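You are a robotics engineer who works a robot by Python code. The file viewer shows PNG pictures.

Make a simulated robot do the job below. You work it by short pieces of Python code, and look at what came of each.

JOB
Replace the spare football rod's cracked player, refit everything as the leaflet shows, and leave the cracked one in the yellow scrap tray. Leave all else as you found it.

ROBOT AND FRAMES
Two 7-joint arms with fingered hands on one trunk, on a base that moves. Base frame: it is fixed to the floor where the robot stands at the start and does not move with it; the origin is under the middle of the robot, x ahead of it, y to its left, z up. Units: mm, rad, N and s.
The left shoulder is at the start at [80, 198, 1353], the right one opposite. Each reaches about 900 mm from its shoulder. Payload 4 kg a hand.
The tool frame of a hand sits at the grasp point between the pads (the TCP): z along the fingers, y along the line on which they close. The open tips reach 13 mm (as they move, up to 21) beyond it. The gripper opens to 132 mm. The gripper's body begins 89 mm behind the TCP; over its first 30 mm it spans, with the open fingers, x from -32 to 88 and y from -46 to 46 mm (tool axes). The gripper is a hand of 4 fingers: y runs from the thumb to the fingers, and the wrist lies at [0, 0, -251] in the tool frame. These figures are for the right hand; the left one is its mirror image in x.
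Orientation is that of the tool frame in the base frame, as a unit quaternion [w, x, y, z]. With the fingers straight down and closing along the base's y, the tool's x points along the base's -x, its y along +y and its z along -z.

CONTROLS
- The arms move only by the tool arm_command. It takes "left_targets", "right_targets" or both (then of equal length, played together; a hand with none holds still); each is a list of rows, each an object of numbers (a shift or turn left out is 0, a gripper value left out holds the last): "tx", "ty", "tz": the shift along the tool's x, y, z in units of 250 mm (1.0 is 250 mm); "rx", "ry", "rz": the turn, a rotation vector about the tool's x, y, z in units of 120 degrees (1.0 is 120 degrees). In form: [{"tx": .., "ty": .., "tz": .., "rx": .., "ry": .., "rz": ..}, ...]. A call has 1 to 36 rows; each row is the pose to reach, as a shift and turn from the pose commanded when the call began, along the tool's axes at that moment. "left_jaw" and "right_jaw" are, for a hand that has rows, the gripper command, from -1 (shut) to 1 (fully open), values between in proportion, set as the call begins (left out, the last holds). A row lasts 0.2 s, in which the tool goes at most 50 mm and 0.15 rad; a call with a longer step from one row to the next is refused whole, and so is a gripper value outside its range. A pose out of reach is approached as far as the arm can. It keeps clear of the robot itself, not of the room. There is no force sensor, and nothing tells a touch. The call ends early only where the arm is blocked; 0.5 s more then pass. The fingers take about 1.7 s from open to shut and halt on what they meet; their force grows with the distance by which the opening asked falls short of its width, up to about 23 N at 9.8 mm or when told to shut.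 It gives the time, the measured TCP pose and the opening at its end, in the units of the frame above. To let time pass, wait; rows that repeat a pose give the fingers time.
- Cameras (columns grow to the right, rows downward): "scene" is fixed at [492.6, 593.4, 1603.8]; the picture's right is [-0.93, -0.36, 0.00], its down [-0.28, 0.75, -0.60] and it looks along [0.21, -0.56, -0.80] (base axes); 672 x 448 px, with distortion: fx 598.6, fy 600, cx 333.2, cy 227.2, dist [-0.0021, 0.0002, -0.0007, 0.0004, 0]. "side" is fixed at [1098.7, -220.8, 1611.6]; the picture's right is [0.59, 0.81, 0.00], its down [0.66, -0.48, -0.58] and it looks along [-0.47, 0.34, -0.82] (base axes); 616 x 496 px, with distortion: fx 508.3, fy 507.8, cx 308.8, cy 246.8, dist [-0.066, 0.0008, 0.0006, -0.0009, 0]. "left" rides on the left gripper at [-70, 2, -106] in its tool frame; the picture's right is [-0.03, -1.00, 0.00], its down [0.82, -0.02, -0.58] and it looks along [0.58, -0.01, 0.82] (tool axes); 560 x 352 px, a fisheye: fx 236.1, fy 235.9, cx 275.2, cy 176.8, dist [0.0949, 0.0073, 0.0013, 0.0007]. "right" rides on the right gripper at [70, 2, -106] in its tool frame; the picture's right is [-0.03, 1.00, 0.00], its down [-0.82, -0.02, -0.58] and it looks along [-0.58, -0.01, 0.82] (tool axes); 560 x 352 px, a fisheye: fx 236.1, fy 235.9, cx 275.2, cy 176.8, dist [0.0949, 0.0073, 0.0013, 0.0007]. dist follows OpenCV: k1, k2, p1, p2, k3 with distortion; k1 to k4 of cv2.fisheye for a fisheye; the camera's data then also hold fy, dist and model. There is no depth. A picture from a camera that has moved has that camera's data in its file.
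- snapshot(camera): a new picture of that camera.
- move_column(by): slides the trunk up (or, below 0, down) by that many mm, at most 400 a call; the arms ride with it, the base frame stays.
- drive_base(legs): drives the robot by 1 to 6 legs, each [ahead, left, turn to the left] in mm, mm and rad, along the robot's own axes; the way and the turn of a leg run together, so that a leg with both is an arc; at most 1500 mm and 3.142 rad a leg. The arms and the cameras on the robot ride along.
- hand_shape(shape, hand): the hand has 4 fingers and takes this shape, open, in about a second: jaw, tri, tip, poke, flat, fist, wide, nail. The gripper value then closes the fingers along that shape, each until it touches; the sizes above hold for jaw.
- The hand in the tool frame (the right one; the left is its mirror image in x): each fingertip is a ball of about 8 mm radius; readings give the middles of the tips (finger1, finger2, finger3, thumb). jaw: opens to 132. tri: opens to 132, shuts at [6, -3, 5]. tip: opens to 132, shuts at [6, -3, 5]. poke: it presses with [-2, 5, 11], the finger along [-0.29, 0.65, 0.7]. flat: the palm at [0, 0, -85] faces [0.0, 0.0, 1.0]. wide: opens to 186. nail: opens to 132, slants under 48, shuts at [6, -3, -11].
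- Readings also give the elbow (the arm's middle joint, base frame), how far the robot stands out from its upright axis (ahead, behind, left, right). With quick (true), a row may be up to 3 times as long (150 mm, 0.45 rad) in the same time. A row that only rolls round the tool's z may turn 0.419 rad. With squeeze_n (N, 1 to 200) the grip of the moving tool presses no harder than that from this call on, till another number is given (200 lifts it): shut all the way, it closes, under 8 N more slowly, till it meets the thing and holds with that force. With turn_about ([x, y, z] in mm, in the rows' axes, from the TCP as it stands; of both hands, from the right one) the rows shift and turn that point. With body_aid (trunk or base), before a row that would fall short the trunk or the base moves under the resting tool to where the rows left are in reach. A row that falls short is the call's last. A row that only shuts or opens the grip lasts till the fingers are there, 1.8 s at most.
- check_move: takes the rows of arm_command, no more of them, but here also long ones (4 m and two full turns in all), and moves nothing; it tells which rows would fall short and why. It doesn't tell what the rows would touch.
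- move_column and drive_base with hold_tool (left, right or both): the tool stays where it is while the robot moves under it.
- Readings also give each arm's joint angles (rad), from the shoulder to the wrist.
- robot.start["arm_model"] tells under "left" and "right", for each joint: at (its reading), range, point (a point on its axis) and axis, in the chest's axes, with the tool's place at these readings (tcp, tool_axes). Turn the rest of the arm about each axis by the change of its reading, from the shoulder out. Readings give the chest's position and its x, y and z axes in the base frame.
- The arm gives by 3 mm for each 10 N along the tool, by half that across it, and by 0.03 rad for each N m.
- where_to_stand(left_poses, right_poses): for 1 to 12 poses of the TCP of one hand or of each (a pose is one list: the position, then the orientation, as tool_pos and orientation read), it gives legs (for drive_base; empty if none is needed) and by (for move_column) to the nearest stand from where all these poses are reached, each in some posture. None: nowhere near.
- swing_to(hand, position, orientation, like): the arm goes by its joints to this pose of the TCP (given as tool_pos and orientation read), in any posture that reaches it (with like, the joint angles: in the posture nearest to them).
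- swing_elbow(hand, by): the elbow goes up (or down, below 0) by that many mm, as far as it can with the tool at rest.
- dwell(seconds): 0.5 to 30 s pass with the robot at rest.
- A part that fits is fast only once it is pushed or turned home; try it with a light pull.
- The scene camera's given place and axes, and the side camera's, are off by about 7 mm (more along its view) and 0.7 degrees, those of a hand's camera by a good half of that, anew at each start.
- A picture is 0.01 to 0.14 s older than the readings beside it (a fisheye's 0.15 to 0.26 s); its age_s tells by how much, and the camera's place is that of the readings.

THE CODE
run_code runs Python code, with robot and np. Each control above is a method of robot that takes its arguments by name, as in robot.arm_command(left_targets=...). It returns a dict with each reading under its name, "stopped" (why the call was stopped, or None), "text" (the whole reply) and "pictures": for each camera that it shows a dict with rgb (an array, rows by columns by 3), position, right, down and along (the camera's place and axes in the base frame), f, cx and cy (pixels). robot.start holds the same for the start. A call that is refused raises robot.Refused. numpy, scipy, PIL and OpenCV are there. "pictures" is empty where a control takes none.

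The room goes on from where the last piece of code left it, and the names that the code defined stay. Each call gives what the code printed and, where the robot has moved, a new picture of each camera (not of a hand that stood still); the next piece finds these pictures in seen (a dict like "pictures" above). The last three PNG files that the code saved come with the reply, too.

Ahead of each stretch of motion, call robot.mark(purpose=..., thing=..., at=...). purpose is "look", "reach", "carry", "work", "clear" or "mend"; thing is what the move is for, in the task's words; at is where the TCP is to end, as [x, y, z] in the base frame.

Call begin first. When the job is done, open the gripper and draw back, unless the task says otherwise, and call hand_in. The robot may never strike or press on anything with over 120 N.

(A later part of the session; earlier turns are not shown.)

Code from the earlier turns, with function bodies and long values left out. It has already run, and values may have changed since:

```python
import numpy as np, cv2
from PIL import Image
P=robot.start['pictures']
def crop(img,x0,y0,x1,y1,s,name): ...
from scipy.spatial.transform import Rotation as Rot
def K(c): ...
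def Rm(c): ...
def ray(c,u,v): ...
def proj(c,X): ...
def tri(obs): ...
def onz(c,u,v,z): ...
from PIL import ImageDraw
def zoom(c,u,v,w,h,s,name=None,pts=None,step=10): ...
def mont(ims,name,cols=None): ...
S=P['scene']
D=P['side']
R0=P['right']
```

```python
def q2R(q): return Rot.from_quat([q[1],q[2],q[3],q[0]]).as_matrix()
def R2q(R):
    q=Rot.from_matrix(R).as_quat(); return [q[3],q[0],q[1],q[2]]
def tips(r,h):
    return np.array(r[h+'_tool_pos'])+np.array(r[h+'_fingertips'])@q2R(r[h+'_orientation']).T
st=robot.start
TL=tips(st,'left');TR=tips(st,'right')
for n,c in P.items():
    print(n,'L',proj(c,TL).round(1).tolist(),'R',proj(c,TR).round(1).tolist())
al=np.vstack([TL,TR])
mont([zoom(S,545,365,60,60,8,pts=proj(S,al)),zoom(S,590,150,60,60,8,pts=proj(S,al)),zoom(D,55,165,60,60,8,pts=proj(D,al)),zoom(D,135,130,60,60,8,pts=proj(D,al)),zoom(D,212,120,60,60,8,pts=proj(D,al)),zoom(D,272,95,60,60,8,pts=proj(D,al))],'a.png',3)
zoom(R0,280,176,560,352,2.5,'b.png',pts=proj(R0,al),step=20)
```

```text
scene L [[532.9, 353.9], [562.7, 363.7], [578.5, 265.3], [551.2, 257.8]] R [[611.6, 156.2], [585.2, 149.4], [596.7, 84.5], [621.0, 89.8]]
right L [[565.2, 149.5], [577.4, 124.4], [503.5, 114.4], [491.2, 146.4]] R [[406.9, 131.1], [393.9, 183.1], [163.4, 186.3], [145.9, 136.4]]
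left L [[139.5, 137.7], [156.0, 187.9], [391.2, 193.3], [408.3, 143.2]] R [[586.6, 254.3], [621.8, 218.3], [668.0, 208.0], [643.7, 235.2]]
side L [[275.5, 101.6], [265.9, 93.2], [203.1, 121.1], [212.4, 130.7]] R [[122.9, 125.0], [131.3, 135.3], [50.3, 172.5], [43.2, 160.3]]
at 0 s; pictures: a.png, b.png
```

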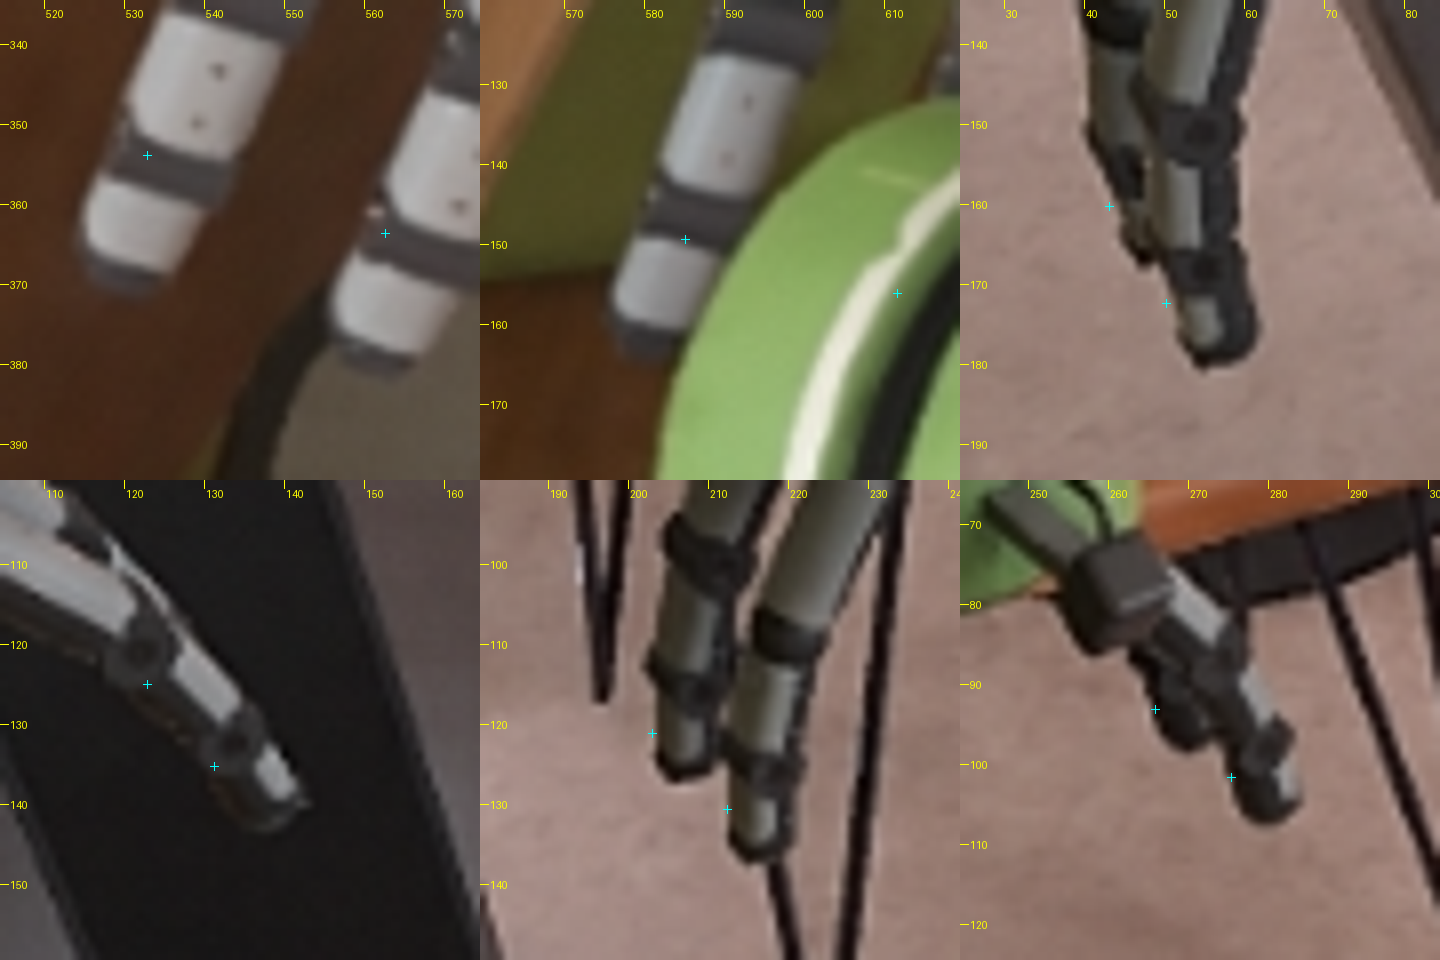

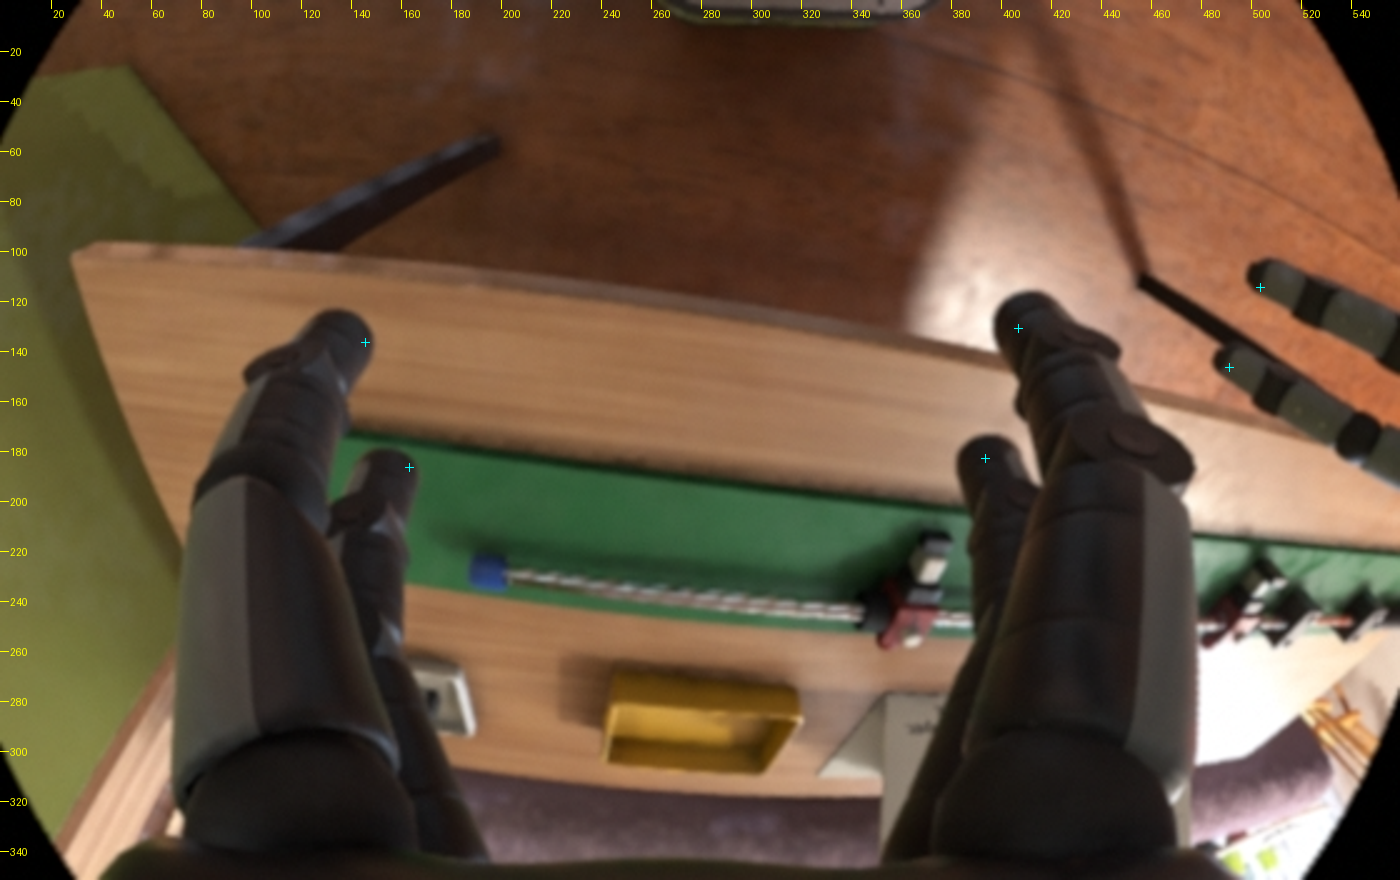

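```python
from scipy.optimize import least_squares
def corr(c,p):
    R=Rm(c); R2=Rot.from_rotvec(p[:3]).as_matrix()@R
    d=dict(c); d['right'],d['down'],d['along']=R2; d['position']=np.array(c['position'])+R.T@p[3:6]; return d
CN=['scene','side','right','left']
SIG={'scene':[.008]*3+[5,5,9],'side':[.008]*3+[5,5,9],'right':[.005]*3+[3,3,5],'left':[.005]*3+[3,3,5]}
known=[] # (camname,cam,X,u,v,sig)
obs=[] # (camname,cam,ptname,u,v,sig)
for X,u,v in [(TL[0],531.3,364.8),(TL[1],563,374.8),(TR[1],581.7,158.6)]: known.append(('scene',S,X,u,v,1.0))
for X,u,v in [(TR[2],56.3,175.3),(TR[1],137.5,139),(TL[2],207,123.3),(TL[3],216.3,133.2),(TL[0],279.8,103.6),(TL[1],269.7,94.6)]: known.append(('side',D,X,u,v,.8))
for X,u,v in [(TR[0],411.5,130),(TR[1],395.3,186),(TR[2],154,191.3),(TR[3],134.5,137)]: known.append(('right',R0,X,u,v,1.5))
for X,u,v in [(TL[2],505.5,109.5),(TL[3],491.5,143.5)]: known.append(('right',R0,X,u,v,1.5))
def add(n,**kw):
    for k,(u,v) in kw.items():
        cn={'S':'scene','D':'side','R0':'right'}[k]; obs.append((cn,globals()[k],n,u,v,0.6))
add('pin1',S=(381.2,208),D=(261,256.3),R0=(364.3,256))
add('pin2',S=(319,293.5),D=(353.2,220.3))
add('pin3',S=(241,401.3),D=(436.5,188.2))
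add('cap',S=(456,111.5),D=(99.5,327.3),R0=(195,228.3))
add('newhole',S=(386.6,32.6),D=(34,494.5))
add('matA',S=(456.8,76.3),D=(38.3,385))
add('matB',S=(519.3,99),D=(26.6,318.6))
add('p2a',S=(315.5,284),D=(350.3,232.3))
add('p2b',S=(303.3,300),D=(364.3,226.3))
add('p2c',S=(325.5,311.7),D=(354,212.5))
add('p2d',S=(338,295.7),D=(340.3,217.7))
add('p3a',S=(239.3,387),D=(434.3,199.5))
add('p3b',S=(224.3,408),D=(446.5,193.5))
add('p3c',S=(248.3,423),D=(435.5,181))
add('p3d',S=(263.3,402.3),D=(423,186.3))
add('ytA',S=(310,90.5),D=(204,450.5),R0=(241.5,303.5))
add('ytB',S=(363.5,113),D=(180.5,376),R0=(244,281.5))
add('ytC',S=(314,166.5),D=(276,338.5),R0=(319.5,287))
add('ytD',S=(259.5,140),D=(306,405),R0=(305,308))
add('wt1',S=(387,74),D=(97,434),R0=(182,266.5))
level=[['pin1','pin2','pin3'],['matA','matB'],['p2a','p2b','p2c','p2d','p3a','p3b','p3c','p3d'],['ytA','ytB','ytC','ytD']]
def BA(verbose=True,extra=None):
    global CP,PT
    names=sorted({o[2] for o in obs})
    X0=[]
    for n in names:
        oo=[(o[1],o[3],o[4]) for o in obs if o[2]==n]
        X0.append(PT[n] if n in PT else tri(oo)[0])
    x0=np.concatenate([np.concatenate([CP[k] for k in CN]),np.ravel(X0)])
    def res(x,det=False):
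        cp={k:x[6*i:6*i+6] for i,k in enumerate(CN)}; pt=dict(zip(names,x[24:].reshape(-1,3)))
        r=[cp[k]/np.array(SIG[k]) for k in CN]; cache={}; dd=[]
        def cc(k,c):
            if id(c) not in cache: cache[id(c)]=corr(c,cp[k])
            return cache[id(c)]
        for k,c,X,u,v,s in known:
            e=proj(cc(k,c),X)[0]-(u,v); r.append(e/s); dd.append((k,'known',e.round(1)))
        for k,c,n,u,v,s in obs:
            e=proj(cc(k,c),pt[n])[0]-(u,v); r.append(e/s); dd.append((k,n,e.round(1)))
        for L in level:
            z=np.array([pt[n][2] for n in L if n in pt]); r.append((z-z.mean())/0.5)
        if extra: r.append(extra(pt))
        if det: return cp,pt,dd
        return np.concatenate(r)
    s=least_squares(res,x0,loss='soft_l1',f_scale=2,x_scale='jac')
    CP,PT,dd=res(s.x,True)
    if verbose:
        for k in CN: print(k,np.degrees(CP[k][:3]).round(2),CP[k][3:].round(1))
        for n in names: print(n,PT[n].round(1))
        print([ (a,b,c.tolist()) for a,b,c in dd if np.abs(c).max()>1.0])
CP={k:np.zeros(6) for k in CN};PT={}
BA()
```

```text
scene [-0.44 -0.16 -0.26] [-0.3 -8.2 -0.7]
side [-0.1   0.13 -0.48] [-8.3 -0.4 -1.9]
right [ 0.4  -0.27 -0.24] [ 2.1 -2.   7.1]
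left [-0. -0. -0.] [ 0. -0. -0.]
cap [ 578.7 -291.3  850.3]
matA [ 603.7 -417.2  831. ]
matB [ 473.  -392.4  831. ]
newhole [ 771.8 -473.6  856.2]
p2a [682.5 162.4 866.7]
p2b [688.3 192.9 866.7]
p2c [651.7 199.1 866.7]
p2d [644.8 169.2 866.7]
p3a [717.6 342.9 866.8]
p3b [722.5 374.3 866.8]
p3c [685.7 380.9 866.7]
p3d [679.8 350.2 866.7]
pin1 [ 6.347e+02 -8.000e-01  8.751e+02]
pin2 [669.4 180.1 875.2]
pin3 [704.4 361.6 875.1]
wt1 [ 734.8 -369.2  832.7]
ytA [ 856.6 -247.3  854.7]
ytB [ 738.  -221.8  855.3]
ytC [773.8 -64.  855.1]
ytD [889.9 -89.4 854.9]
[('scene', 'known', [-1.2, -0.6]), ('right', 'known', [-2.2, 0.1]), ('right', 'known', [-0.1, -1.4]), ('right', 'known', [0.3, -2.4]), ('right', 'known', [1.2, 3.0]), ('right', 'known', [2.3, 1.9]), ('right', 'ytB', [2.0, -1.0]), ('scene', 'wt1', [0.9, 1.3]), ('right', 'wt1', [-0.4, 2.2])]
at 0 s; pictures: none, as the robot has not moved
```

```python
def C(c,k): return corr(c,CP[k])
Sc,Dc,Rc=C(S,'scene'),C(D,'side'),C(R0,'right')
eu=PT['pin3']-PT['cap'];eu[2]=0;eu/=np.linalg.norm(eu);en=np.array([eu[1],-eu[0],0]);ez=np.array([0,0,1.])
O=PT['pin1'].copy();O[2]=0
def T(X): X=np.array(X)-O; return np.array([X@en,X@eu,X[2]]).round(1)
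def W(n,u,z): return O+n*en+u*eu+z*ez
print(np.degrees(np.arctan2(eu[0],eu[1])))
for n in PT: print(n,T(PT[n]))
print('table edge',[T(onz(Sc,u,v,823)) for u,v in [(596,72),(400,447)]],[T(onz(Dc,u,v,823)) for u,v in [(0,285),(566,87)]])
print('leg foot',T(onz(Rc,197,58,0)),T(onz(Rc,456,111,0)),'couch',T(onz(Rc,50,27,0)),T(onz(Rc,105,92,0)))
print('base front', onz(Rc,310,9,200),onz(Rc,310,9,300), onz(C(P['left'],'left'),310,82,200),onz(C(P['left'],'left'),310,162,250))
print('leaflet',T(tri([(Sc,287,212),(Dc,328,326)])[0]),T(tri([(Sc,190.5,52),(Dc,384,331)])[0]),T(onz(Sc,102,417,823)))
print('robot',T([0,0,0]))
mont([zoom(S,560,100,120,120,5),zoom(D,500,170,120,100,6)],'a.png')
zoom(P['left'],280,176,560,352,2,'b.png',step=20)
```

```text
10.897399340649653
cap [-1.000e-01 -2.958e+02  8.503e+02]
matA [  48.3 -414.7  831. ]
matB [ -84.8 -415.1  831. ]
newhole [ 224.  -438.3  856.2]
p2a [ 16.  169.3 866.7]
p2b [ 16.  200.3 866.7]
p2c [-21.2 199.6 866.7]
p2d [-22.3 168.9 866.7]
p3a [ 16.4 353.2 866.8]
p3b [ 15.3 385.  866.8]
p3c [-22.1 384.5 866.7]
p3d [-22.1 353.3 866.7]
pin1 [  0.    0.  875.1]
pin2 [-1.000e-01  1.842e+02  8.752e+02]
pin3 [-1.000e-01  3.691e+02  8.751e+02]
wt1 [ 167.9 -342.8  832.7]
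ytA [ 264.5 -200.1  854.7]
ytB [ 143.2 -197.5  855.3]
ytC [148.5 -35.8 855.1]
ytD [267.3 -38.8 854.9]
table edge [array([-187.9, -586.3,  823. ]), array([-194.4,  298. ,  823. ])] [array([-185.7, -455.4,  823. ]), array([-181.1,  899.5,  823. ])]
leg foot [-123.9 -534.2    0. ] [-133.9  848.     0. ] couch [ -262.2 -1347.9     0. ] [   77.5 -1042.9     0. ]
base front [236.95812271 -24.36526289 200.        ] [242.6967706  -38.21548448 300.        ] [248.13664738  15.91366967 200.        ] [-55.7525846   -7.44446758 250.        ]
leaflet [149.2  55.4 825.6] [ 297.3   48.2 1084.7] [162.8 470.1 823. ]
robot [-623.4 -119.2    0. ]
at 0 s; pictures: a.png, b.png
```

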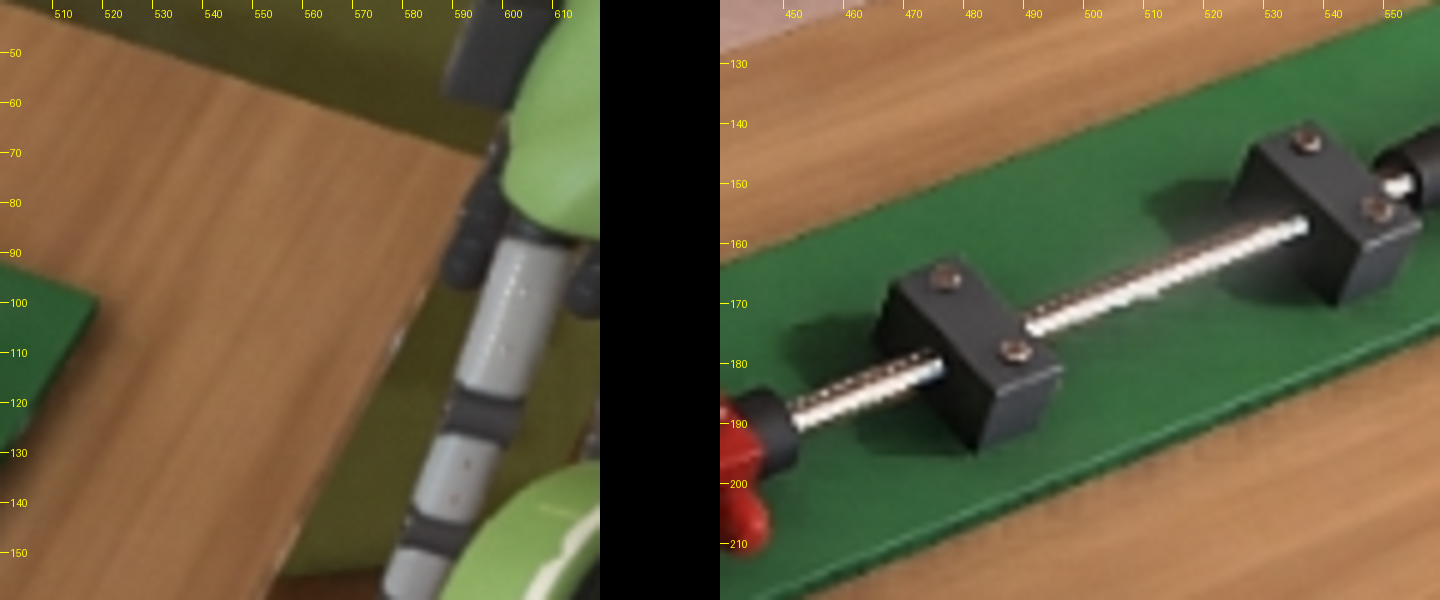

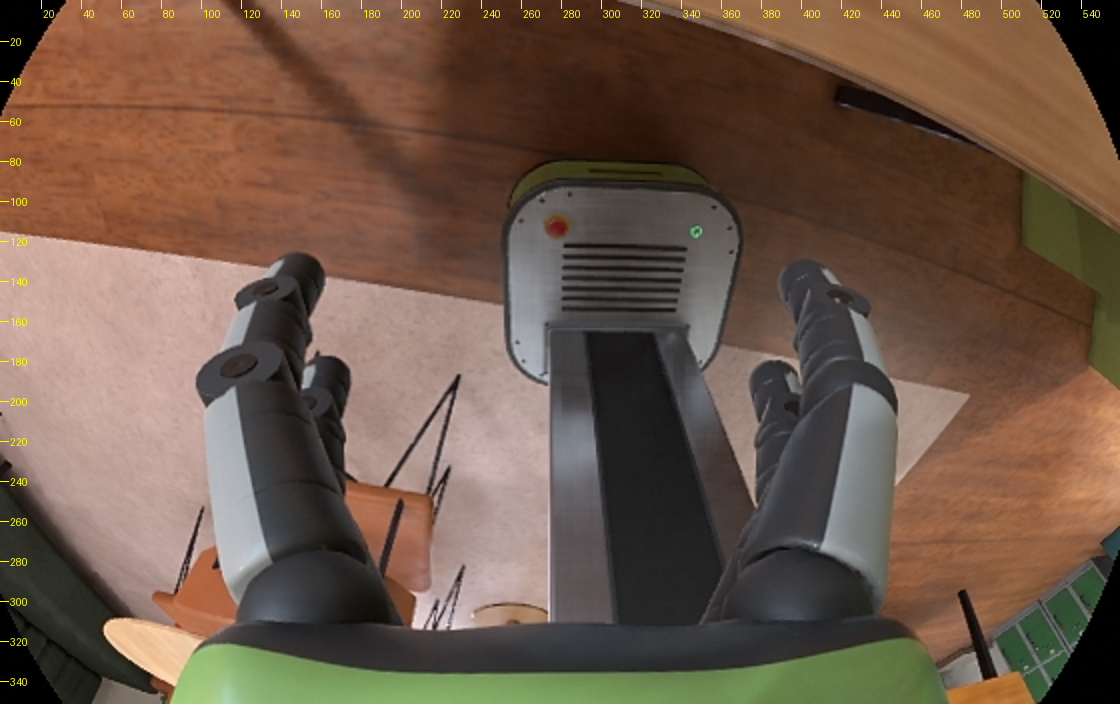

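```python
AM=robot.start['arm_model']
def fk(h,q):
    m=AM[h];R=np.eye(3);p=np.zeros(3);pts=[]
    for a,pt,q0,qi in zip(m['axis'],m['point'],m['at'],q):
        a=np.array(a)/np.linalg.norm(a);pt=np.array(pt);Ri=Rot.from_rotvec(a*(qi-q0)).as_matrix()
        pts.append(R@pt+p)
        p=p+R@(pt-Ri@pt);R=R@Ri
    return R@np.array(m['tcp'])+p,R@np.array(m['tool_axes']).T,pts
def ik(h,p,R,q0,chest,yaw):
    Rz=Rot.from_euler('z',yaw).as_matrix();pl=Rz.T@(p-chest);Rl=Rz.T@R
    rg=np.array(AM[h]['range'])
    def f(q):
        a,B,_=fk(h,q);return np.r_[a-pl,200*Rot.from_matrix(B@Rl.T).as_rotvec(),0.5*(q-q0)]
    s=least_squares(f,np.clip(q0,rg[:,0]+.01,rg[:,1]-.01),bounds=(rg[:,0],rg[:,1]))
    return s.x,np.linalg.norm(s.fun[:6])
def ori(yaw=0,tilt=0):
    # yaw 0: tool x=-n, y=+u, z down; yaw -90: x=+u. tilt>0 leans the wrist toward tool +x
    R=np.array([-en,eu,-ez]).T
    return Rot.from_euler('z',yaw,degrees=True).as_matrix()@R@Rot.from_euler('y',-tilt,degrees=True).as_matrix()
yawT=-np.arctan2(eu[0],eu[1])
for bn,bu in [(-430,-170),(-410,-190)]:
    ch=W(bn,bu,1352);print(bn,bu)
    for h,nm,p,R in [('right','cap',W(0,-300,855),ori(-90)),('right','buf',W(0,-30,855),ori(-90)),('right','pl',W(-35,0,855),ori(0)),('right','pl45',W(-35,0,855),ori(0,40)),('right','plend',W(-35,-340,855),ori(0)),('right','plend45',W(-35,-340,855),ori(0,40)),('right','yt',W(205,-120,850),ori(-90)),('right','sp',W(224,-403,845),ori(-90)),('right','spup',W(224,-403,930),ori(-90)),('left','pin',W(0,0,862),ori(0)),('left','pin90',W(0,0,862),ori(90)),('left','up',W(0,120,960),ori(90))]:
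        q,e=ik(h,p,R,np.array(AM[h]['at']),ch,yawT);print(' ',nm,q.round(2),round(e,1))
ps=[list(p)+R2q(R) for p,R in [(W(0,-300,855),ori(-90)),(W(-35,0,855),ori(0)),(W(205,-120,850),ori(-90)),(W(224,-403,845),ori(-90))]]
print(robot.where_to_stand(right_poses=ps,left_poses=[list(W(0,0,862))+R2q(ori(0))]))
```

```text
-430 -170
  cap [-0.19 -0.35  0.84  1.34  2.29  2.31  2.48] 0.0
  buf [-0.76  0.57 -0.21  1.47  2.28  2.34  3.  ] 8.8
  pl [-0.86  0.16  0.69  0.85  2.43  2.1   1.72] 0.0
  pl45 [-1.17 -0.18  0.76  1.05  2.    1.63  2.31] 0.0
  plend [-0.09 -0.62  1.09  1.3   2.36  2.21  0.88] 0.0
  plend45 [-0.18 -1.08  0.88  1.71  2.73  0.97  1.55] 0.0
  yt [-0.41  1.05 -0.21  0.59  2.65  1.68  3.  ] 14.3
  sp [0.06 0.79 0.17 0.5  2.6  1.75 2.54] 0.0
  spup [0.06 0.67 0.4  0.65 2.41 2.13 2.35] 0.0
  pin [-0.08 -0.42  0.96  1.28  2.3   2.29 -2.33] 0.0
  pin90 [-0.08 -0.32  0.74  1.45  2.23  2.4  -0.83] 0.0
  up [ 0.26 -0.4   1.15  1.31  1.84  2.86 -1.55] 0.0
-410 -190
  cap [-0.26 -0.4   0.84  1.4   2.28  2.32  2.54] 0.0
  buf [-0.81  0.58 -0.21  1.47  2.25  2.39  3.  ] 16.3
  pl [-0.92  0.18  0.68  0.84  2.43  2.09  1.78] 0.0
  pl45 [-1.24 -0.13  0.74  1.02  1.97  1.68  2.34] 0.0
  plend [-0.16 -0.68  1.08  1.36  2.36  2.21  0.95] 0.0
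  plend45 [-0.34 -1.11  0.85  1.76  2.59  0.99  1.77] 0.0
  yt [-0.45  1.   -0.21  0.7   2.62  1.76  3.  ] 13.8
  sp [0.03 0.6  0.33 0.6  2.55 1.86 2.52] 0.0
  spup [0.03 0.54 0.5  0.74 2.35 2.22 2.32] 0.0
  pin [-0.02 -0.51  0.99  1.34  2.3   2.3  -2.39] 0.0
  pin90 [-0.02 -0.39  0.76  1.52  2.22  2.41 -0.9 ] 0.0
  up [ 0.33 -0.46  1.18  1.34  1.84  2.86 -1.62] 0.0
{'stopped': None, 'text': 'legs: [[300.0, -75.0, 0.0]]\nby: 0.0', 'legs': [[300.0, -75.0, 0.0]], 'by': 0.0, 'pictures': {}}
at 0 s; pictures: scene, side
```

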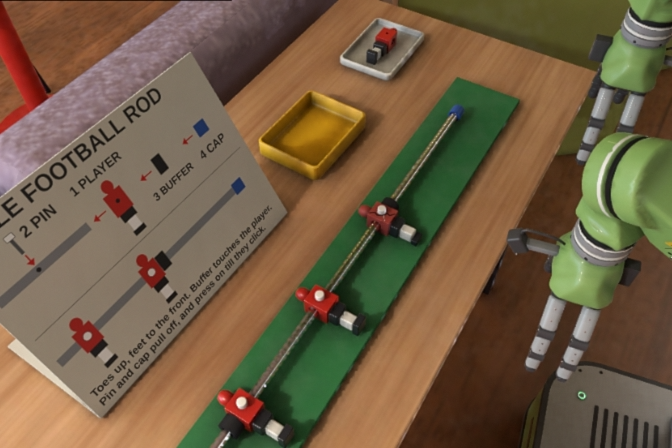

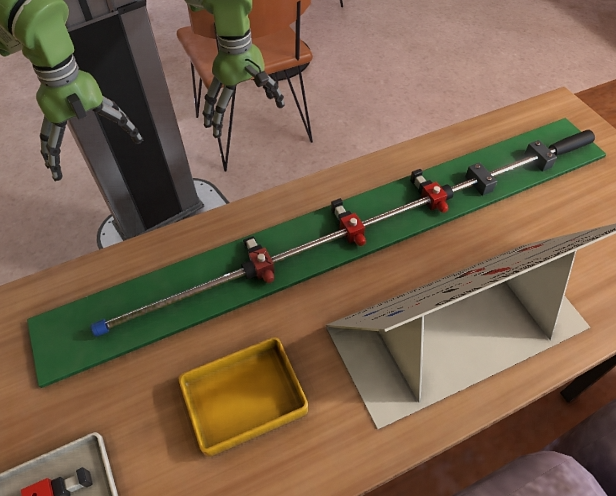

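```python
for bn,bu in [(-430,-120),(-430,-80)]:
    ch=W(bn,bu,1352);print(bn,bu)
    for h,nm,p,R in [('right','cap',W(0,-300,855),ori(-90)),('right','buf',W(0,-20,855),ori(-90)),('right','pl',W(-35,0,855),ori(0)),('right','pl45',W(-35,0,855),ori(0,40)),('right','plend',W(-35,-340,855),ori(0)),('right','plend45',W(-35,-340,855),ori(0,40)),('right','yt',W(205,-110,850),ori(-85)),('right','sp',W(224,-403,845),ori(-90)),('right','spup',W(224,-403,930),ori(-90)),('left','pin',W(0,0,862),ori(0)),('left','pin90',W(0,0,862),ori(90)),('left','bufend',W(0,-330,855),ori(90)),('left','up',W(0,120,930),ori(90))]:
        q,e=ik(h,p,R,np.array(AM[h]['at']),ch,yawT);print(' ',nm,q.round(2),round(e,1))
```

```text
-430 -120
  cap [-0.05 -0.38  0.86  1.35  2.3   2.31  2.35] 0.0
  buf [-0.7   0.22  0.33  1.27  2.3   2.3   3.  ] 0.0
  pl [-0.79 -0.02  0.8   0.96  2.39  2.16  1.61] 0.0
  pl45 [-1.12 -0.37  0.83  1.18  2.03  1.61  2.26] 0.0
  plend [ 0.07 -0.63  1.11  1.28  2.37  2.2   0.72] 0.0
  plend45 [ 0.1  -0.46 -0.2   2.36  2.86  1.18  1.15] 5.3
  yt [-0.36  1.02 -0.05  0.39  2.65  1.63  2.92] 0.1
  sp [0.15 0.85 0.12 0.47 2.62 1.72 2.47] 0.0
  spup [0.15 0.71 0.37 0.62 2.42 2.1  2.28] 0.0
  pin [-0.22 -0.39  0.93  1.28  2.3   2.3  -2.2 ] 0.0
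  pin90 [-0.22 -0.28  0.72  1.44  2.23  2.41 -0.7 ] 0.0
  bufend [-0.86  0.5   0.35  0.79  2.47  2.01  0.19] 0.0
  up [ 0.12 -0.32  0.88  1.5   1.84  2.86 -1.42] 0.0
-430 -80
  cap [ 0.06 -0.39  0.87  1.33  2.3   2.3   2.24] 0.0
  buf [-0.63 -0.03  0.71  1.1   2.34  2.24  2.98] 0.0
  pl [-0.72 -0.14  0.87  1.04  2.37  2.2   1.52] 0.0
  pl45 [-1.06 -0.51  0.87  1.29  2.06  1.56  2.23] 0.0
  plend [ 0.2  -0.62  1.12  1.25  2.37  2.19  0.6 ] 0.0
  plend45 [ 0.23 -0.42 -0.21  2.36  2.86  1.28  1.  ] 18.2
  yt [-0.29  0.82  0.14  0.49  2.6   1.75  2.81] 0.0
  sp [0.21 0.95 0.01 0.41 2.64 1.65 2.43] 0.0
  spup [0.21 0.76 0.33 0.59 2.44 2.06 2.23] 0.0
  pin [-0.32 -0.34  0.91  1.25  2.3   2.3  -2.09] 0.0
  pin90 [-0.32 -0.23  0.7   1.41  2.23  2.4  -0.59] 0.0
  bufend [-0.91  0.71  0.2   0.63  2.55  1.87  0.31] 0.0
  up [ 0.01 -0.33  0.89  1.51  1.84  2.86 -1.3 ] 0.0
at 0 s; pictures: none, as the robot has not moved
```

```python
robot.mark(purpose="reach",thing="cap on the football rod",at=list(W(0,-296,855)))
r=robot.drive_base(legs=[[204.5,-50.4,float(yawT)]])
print(r['text'])
r=robot.hand_shape(shape='tip',hand='right')
print(r['text'])
```

```text
t: 2.3
left_tool_pos: [585.3, 4.4, 944.1]
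left_orientation: [-0.002, 0.092, 0.996, 0.0]
left_width: 131.9
left_shape: jaw
left_fingertips: [[-17.8, 74.4, 4.8], [17.5, 74.0, 5.6], [17.5, -74.5, 4.9], [-18.3, -73.6, 4.6]]
left_joint angles: [-0.19, -0.789, 1.283, 1.497, 2.042, 2.642, -2.48]
left_elbow: [311.8, 114.4, 1102.0]
right_tool_pos: [527.9, -287.3, 1007.2]
right_orientation: [-0.002, 0.093, 0.996, 0.001]
right_width: 131.9
right_shape: jaw
right_fingertips: [[17.7, 73.6, 5.2], [-18.1, 74.4, 4.2], [-18.1, -73.8, 5.3], [17.7, -74.3, 5.3]]
right_joint angles: [-0.159, -0.974, 1.646, 1.388, 1.847, 2.861, 0.435]
right_elbow: [236.6, -277.6, 1149.8]
trunk travel left (down, up): [-762.0, 78.0]
robot x, y, heading: [202.2, -71.5, -0.186]
stands out: [458.0, 275.0, 282.0, 281.0]
chest position: [205.8, -71.6, 1352.8]
chest axes: [[0.9828, -0.1847, -0.0025], [0.1847, 0.9828, 0.0003], [0.0024, -0.0008, 1.0]]
t: 3.2
left_tool_pos: [583.7, 4.2, 943.0]
left_orientation: [-0.001, 0.092, 0.996, 0.0]
left_width: 131.9
left_shape: jaw
left_fingertips: [[-17.8, 74.4, 4.8], [17.5, 74.0, 5.6], [17.5, -74.5, 4.9], [-18.3, -73.6, 4.6]]
left_joint angles: [-0.19, -0.789, 1.283, 1.497, 2.042, 2.642, -2.48]
left_elbow: [311.7, 112.7, 1102.3]
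right_tool_pos: [525.5, -286.0, 1009.5]
right_orientation: [-0.001, 0.093, 0.996, 0.001]
right_width: 131.9
right_shape: tip
right_fingertips: [[17.7, 73.6, 5.2], [-18.1, 74.4, 4.2], [-18.1, -73.8, 5.3], [17.7, -74.3, 5.3]]
right_joint angles: [-0.159, -0.976, 1.646, 1.388, 1.847, 2.861, 0.436]
right_elbow: [236.6, -277.6, 1149.8]
trunk travel left (down, up): [-762.0, 78.0]
robot x, y, heading: [202.1, -71.4, -0.186]
stands out: [456.0, 275.0, 283.0, 280.0]
chest position: [204.0, -70.8, 1353.2]
chest axes: [[0.9828, -0.1847, -0.0007], [0.1847, 0.9828, 0.0], [0.0007, -0.0002, 1.0]]
at 3 s; pictures: scene, right, left, side
```

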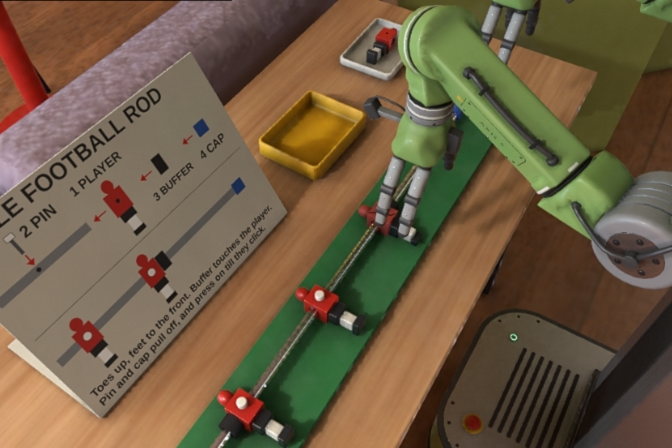

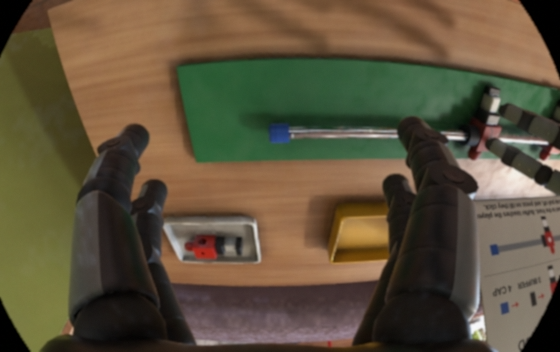

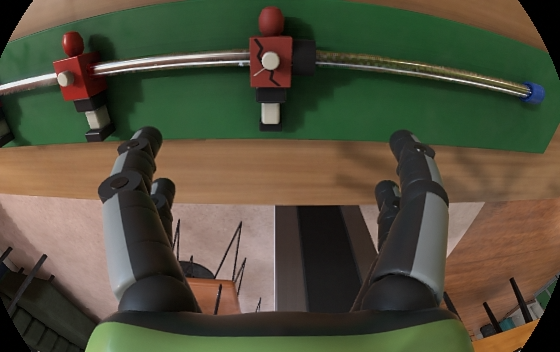

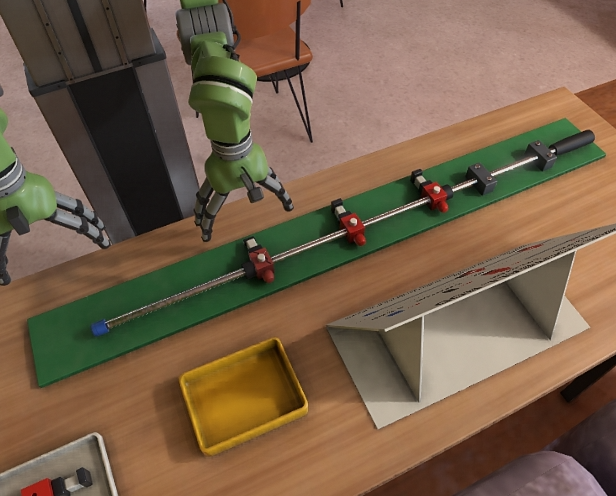

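```python
L1,R1,S1,D1=seen['left'],seen['right'],seen['scene'],seen['side'];r1=r
allp=np.array(list(PT.values())+list(tips(r,'left'))+list(tips(r,'right')))
mont([zoom(L1,280,68,110,136,8,pts=proj(C(L1,'left'),allp)),zoom(L1,85,85,90,120,8,pts=proj(C(L1,'left'),allp))],'a.png')
mont([zoom(L1,530,92,50,50,9,pts=proj(C(L1,'left'),allp)),zoom(R1,282,133,50,50,9,pts=proj(C(R1,'right'),allp)),zoom(R1,485,125,60,75,6,pts=proj(C(R1,'right'),allp)),zoom(R1,212,240,110,70,4.5,pts=proj(C(R1,'right'),allp)),zoom(R1,195,112,80,120,4,pts=proj(C(R1,'right'),allp)),zoom(R1,355,232,70,70,6,pts=proj(C(R1,'right'),allp))],'b.png',3)
mont([zoom(L1,150,165,80,100,6,pts=proj(C(L1,'left'),allp)),zoom(L1,400,165,80,100,6,pts=proj(C(L1,'left'),allp))],'c.png')
```

```text
at 3 s; pictures: a.png, b.png, c.png
```

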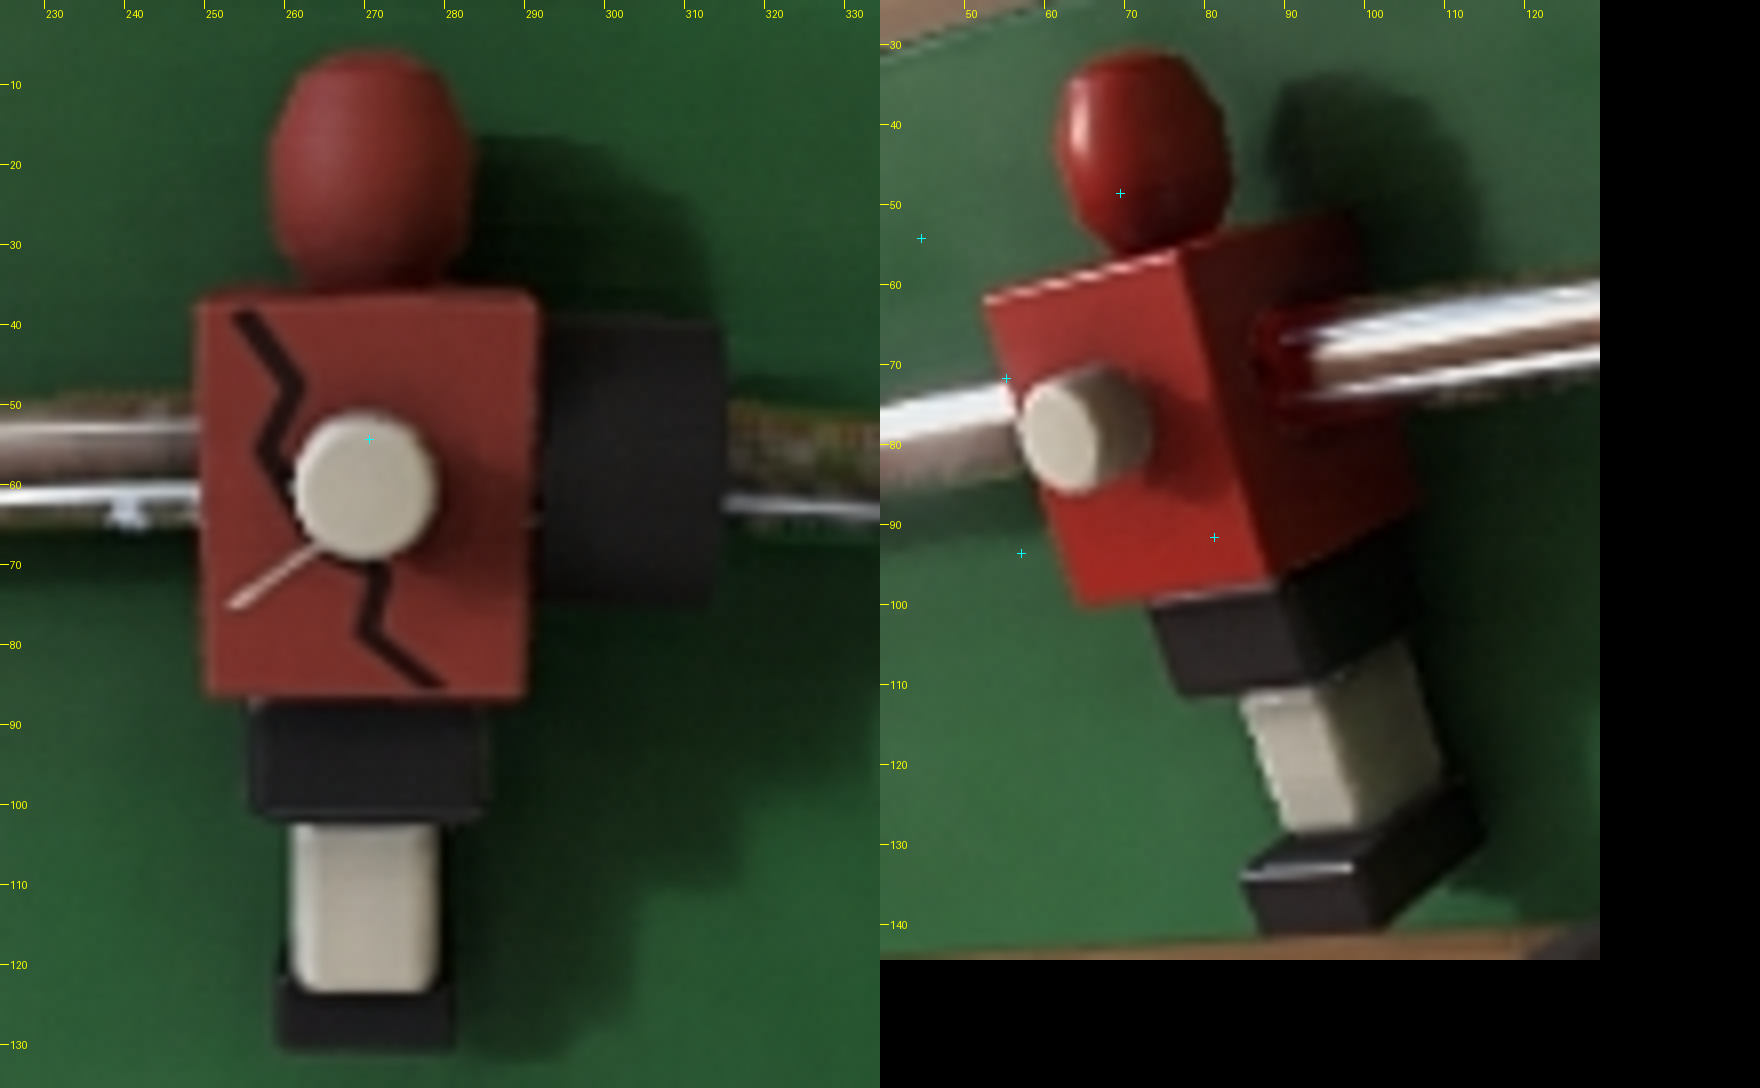

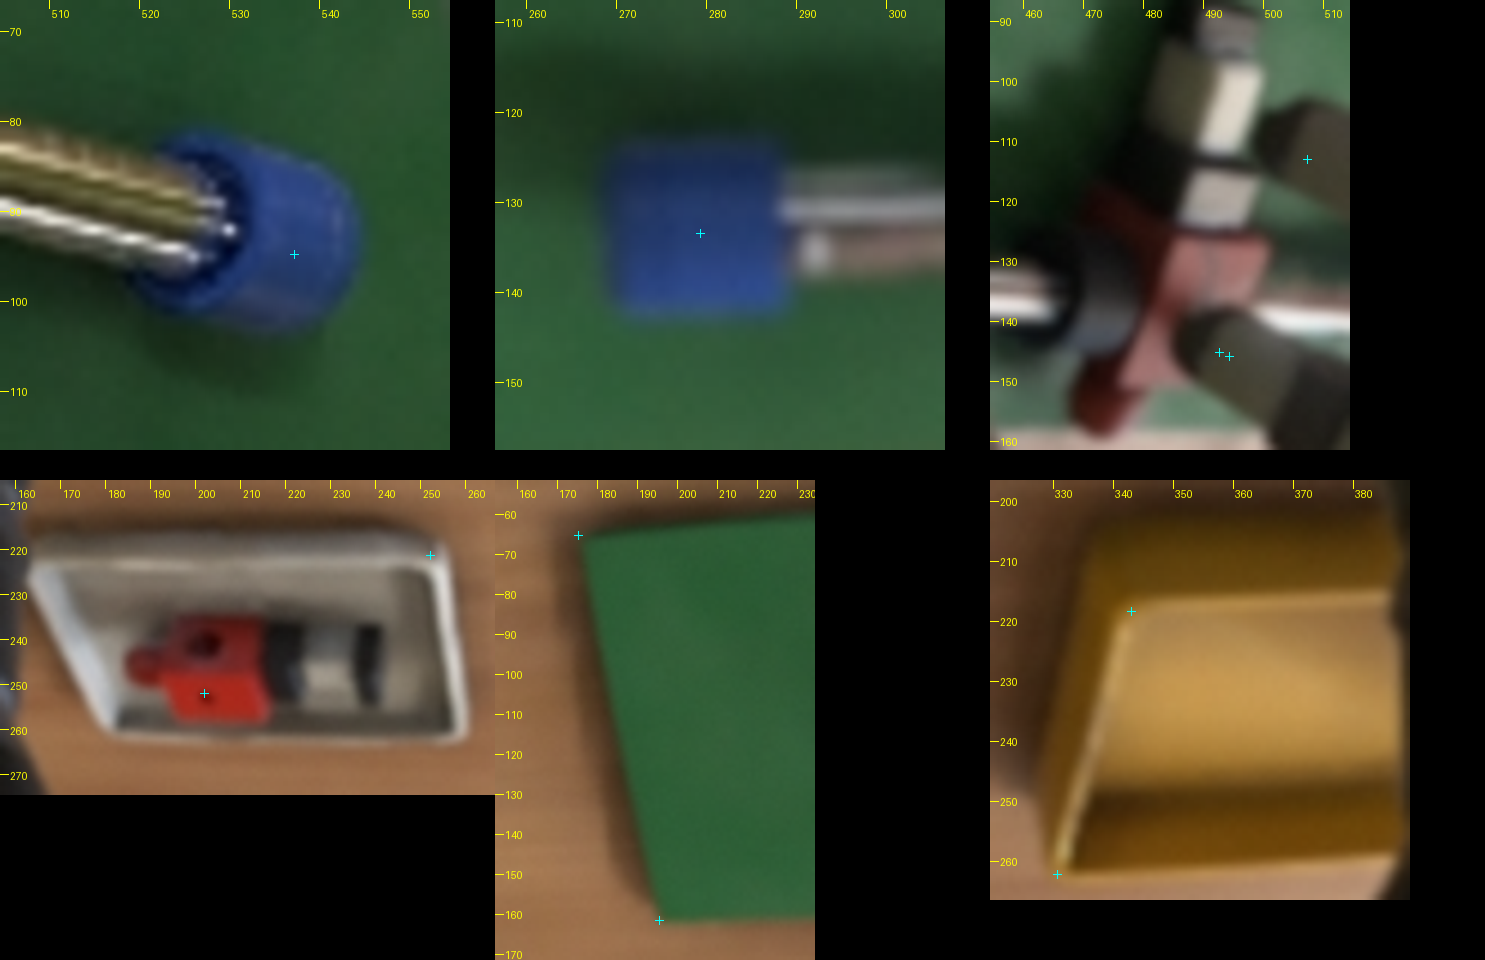

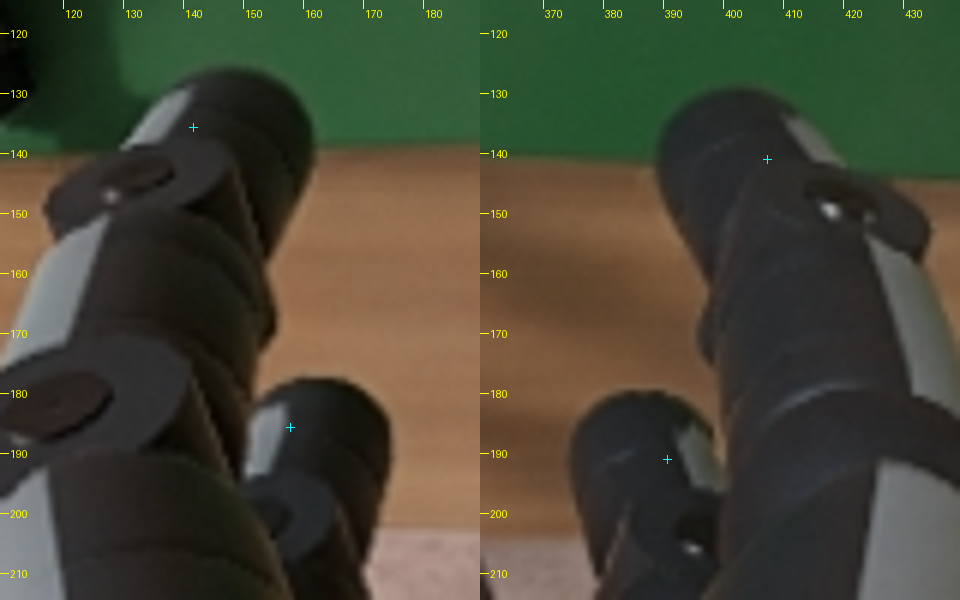

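```python
def mount(c,r,h):
    R=q2R(r[h+'_orientation']);return (R.T@(np.array(c['position'])-r[h+'_tool_pos'])).round(1),(Rm(c)@R).round(4)
for c,rr,h in [(P['left'],st,'left'),(L1,r1,'left'),(P['right'],st,'right'),(R1,r1,'right')]: print(h,*mount(c,rr,h))
def fkb(r,h):
    p,R,_=fk(h,r[h+'_joint angles']);A=np.array(r['chest axes']).T
    return A@p+r['chest position'],A@R
for rr in (st,r1):
    for h in ('left','right'): print(h,(fkb(rr,h)[0]-rr[h+'_tool_pos']).round(1))
s=robot.snapshot(camera='left');print(s['text'],s['pictures']['left']['position'],L1['position'])
s=robot.snapshot(camera='right');print(s['text'],s['pictures']['right']['position'],R1['position'])
```

```text
left [ -70.4    1.6 -104.2] [[-0.0267 -0.9996 -0.0012]
 [ 0.8167 -0.0211 -0.5766]
 [ 0.5764 -0.0163  0.817 ]]
left [ -70.2    1.7 -106.2] [[-2.490e-02 -9.997e-01  5.000e-04]
 [ 8.169e-01 -2.060e-02 -5.764e-01]
 [ 5.763e-01 -1.400e-02  8.171e-01]]
right [  68.7    0.7 -109.2] [[-2.330e-02  9.997e-01  4.000e-04]
 [-8.164e-01 -1.880e-02 -5.772e-01]
 [-5.770e-01 -1.380e-02  8.166e-01]]
right [  71.    -0.7 -106.3] [[-0.0241  0.9997  0.0019]
 [-0.8154 -0.0186 -0.5786]
 [-0.5784 -0.0154  0.8156]]
left [ 0.   1.  -0.8]
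right [1.6 1.8 0.5]
left [-0.1 -0.1  1.5]
right [-1.2 -0.7  0.2]
taken [ 653.2   -7.  1049.1] [ 653.2   -7.  1049.1]
taken [ 455.8 -273.8 1116. ] [ 455.8 -273.8 1116. ]
at 3 s; pictures: none, as the robot has not moved
```

```python
def gam(c,g=0.6): return (255*(c['rgb']/255.)**g).astype(np.uint8)
mont([zoom(gam(R1),145,165,80,100,6),zoom(gam(R1),405,160,80,100,6)],'a.png')
allt=np.array(list(tips(r1,'left'))+list(tips(r1,'right')))
Sc,Dc=C(S1,'scene'),C(D1,'side')
mont([zoom(gam(S1),395,222,60,60,8,pts=proj(Sc,allt)),zoom(gam(S1),495,35,60,60,8,pts=proj(Sc,allt)),zoom(gam(D1),205,222,60,60,8,pts=proj(Dc,allt)),zoom(gam(D1),280,198,60,60,8,pts=proj(Dc,allt)),zoom(gam(D1),100,235,60,60,8,pts=proj(Dc,allt)),zoom(gam(D1),20,270,60,60,8,pts=proj(Dc,allt))],'b.png',3)
```

```text
at 3 s; pictures: a.png, b.png
```

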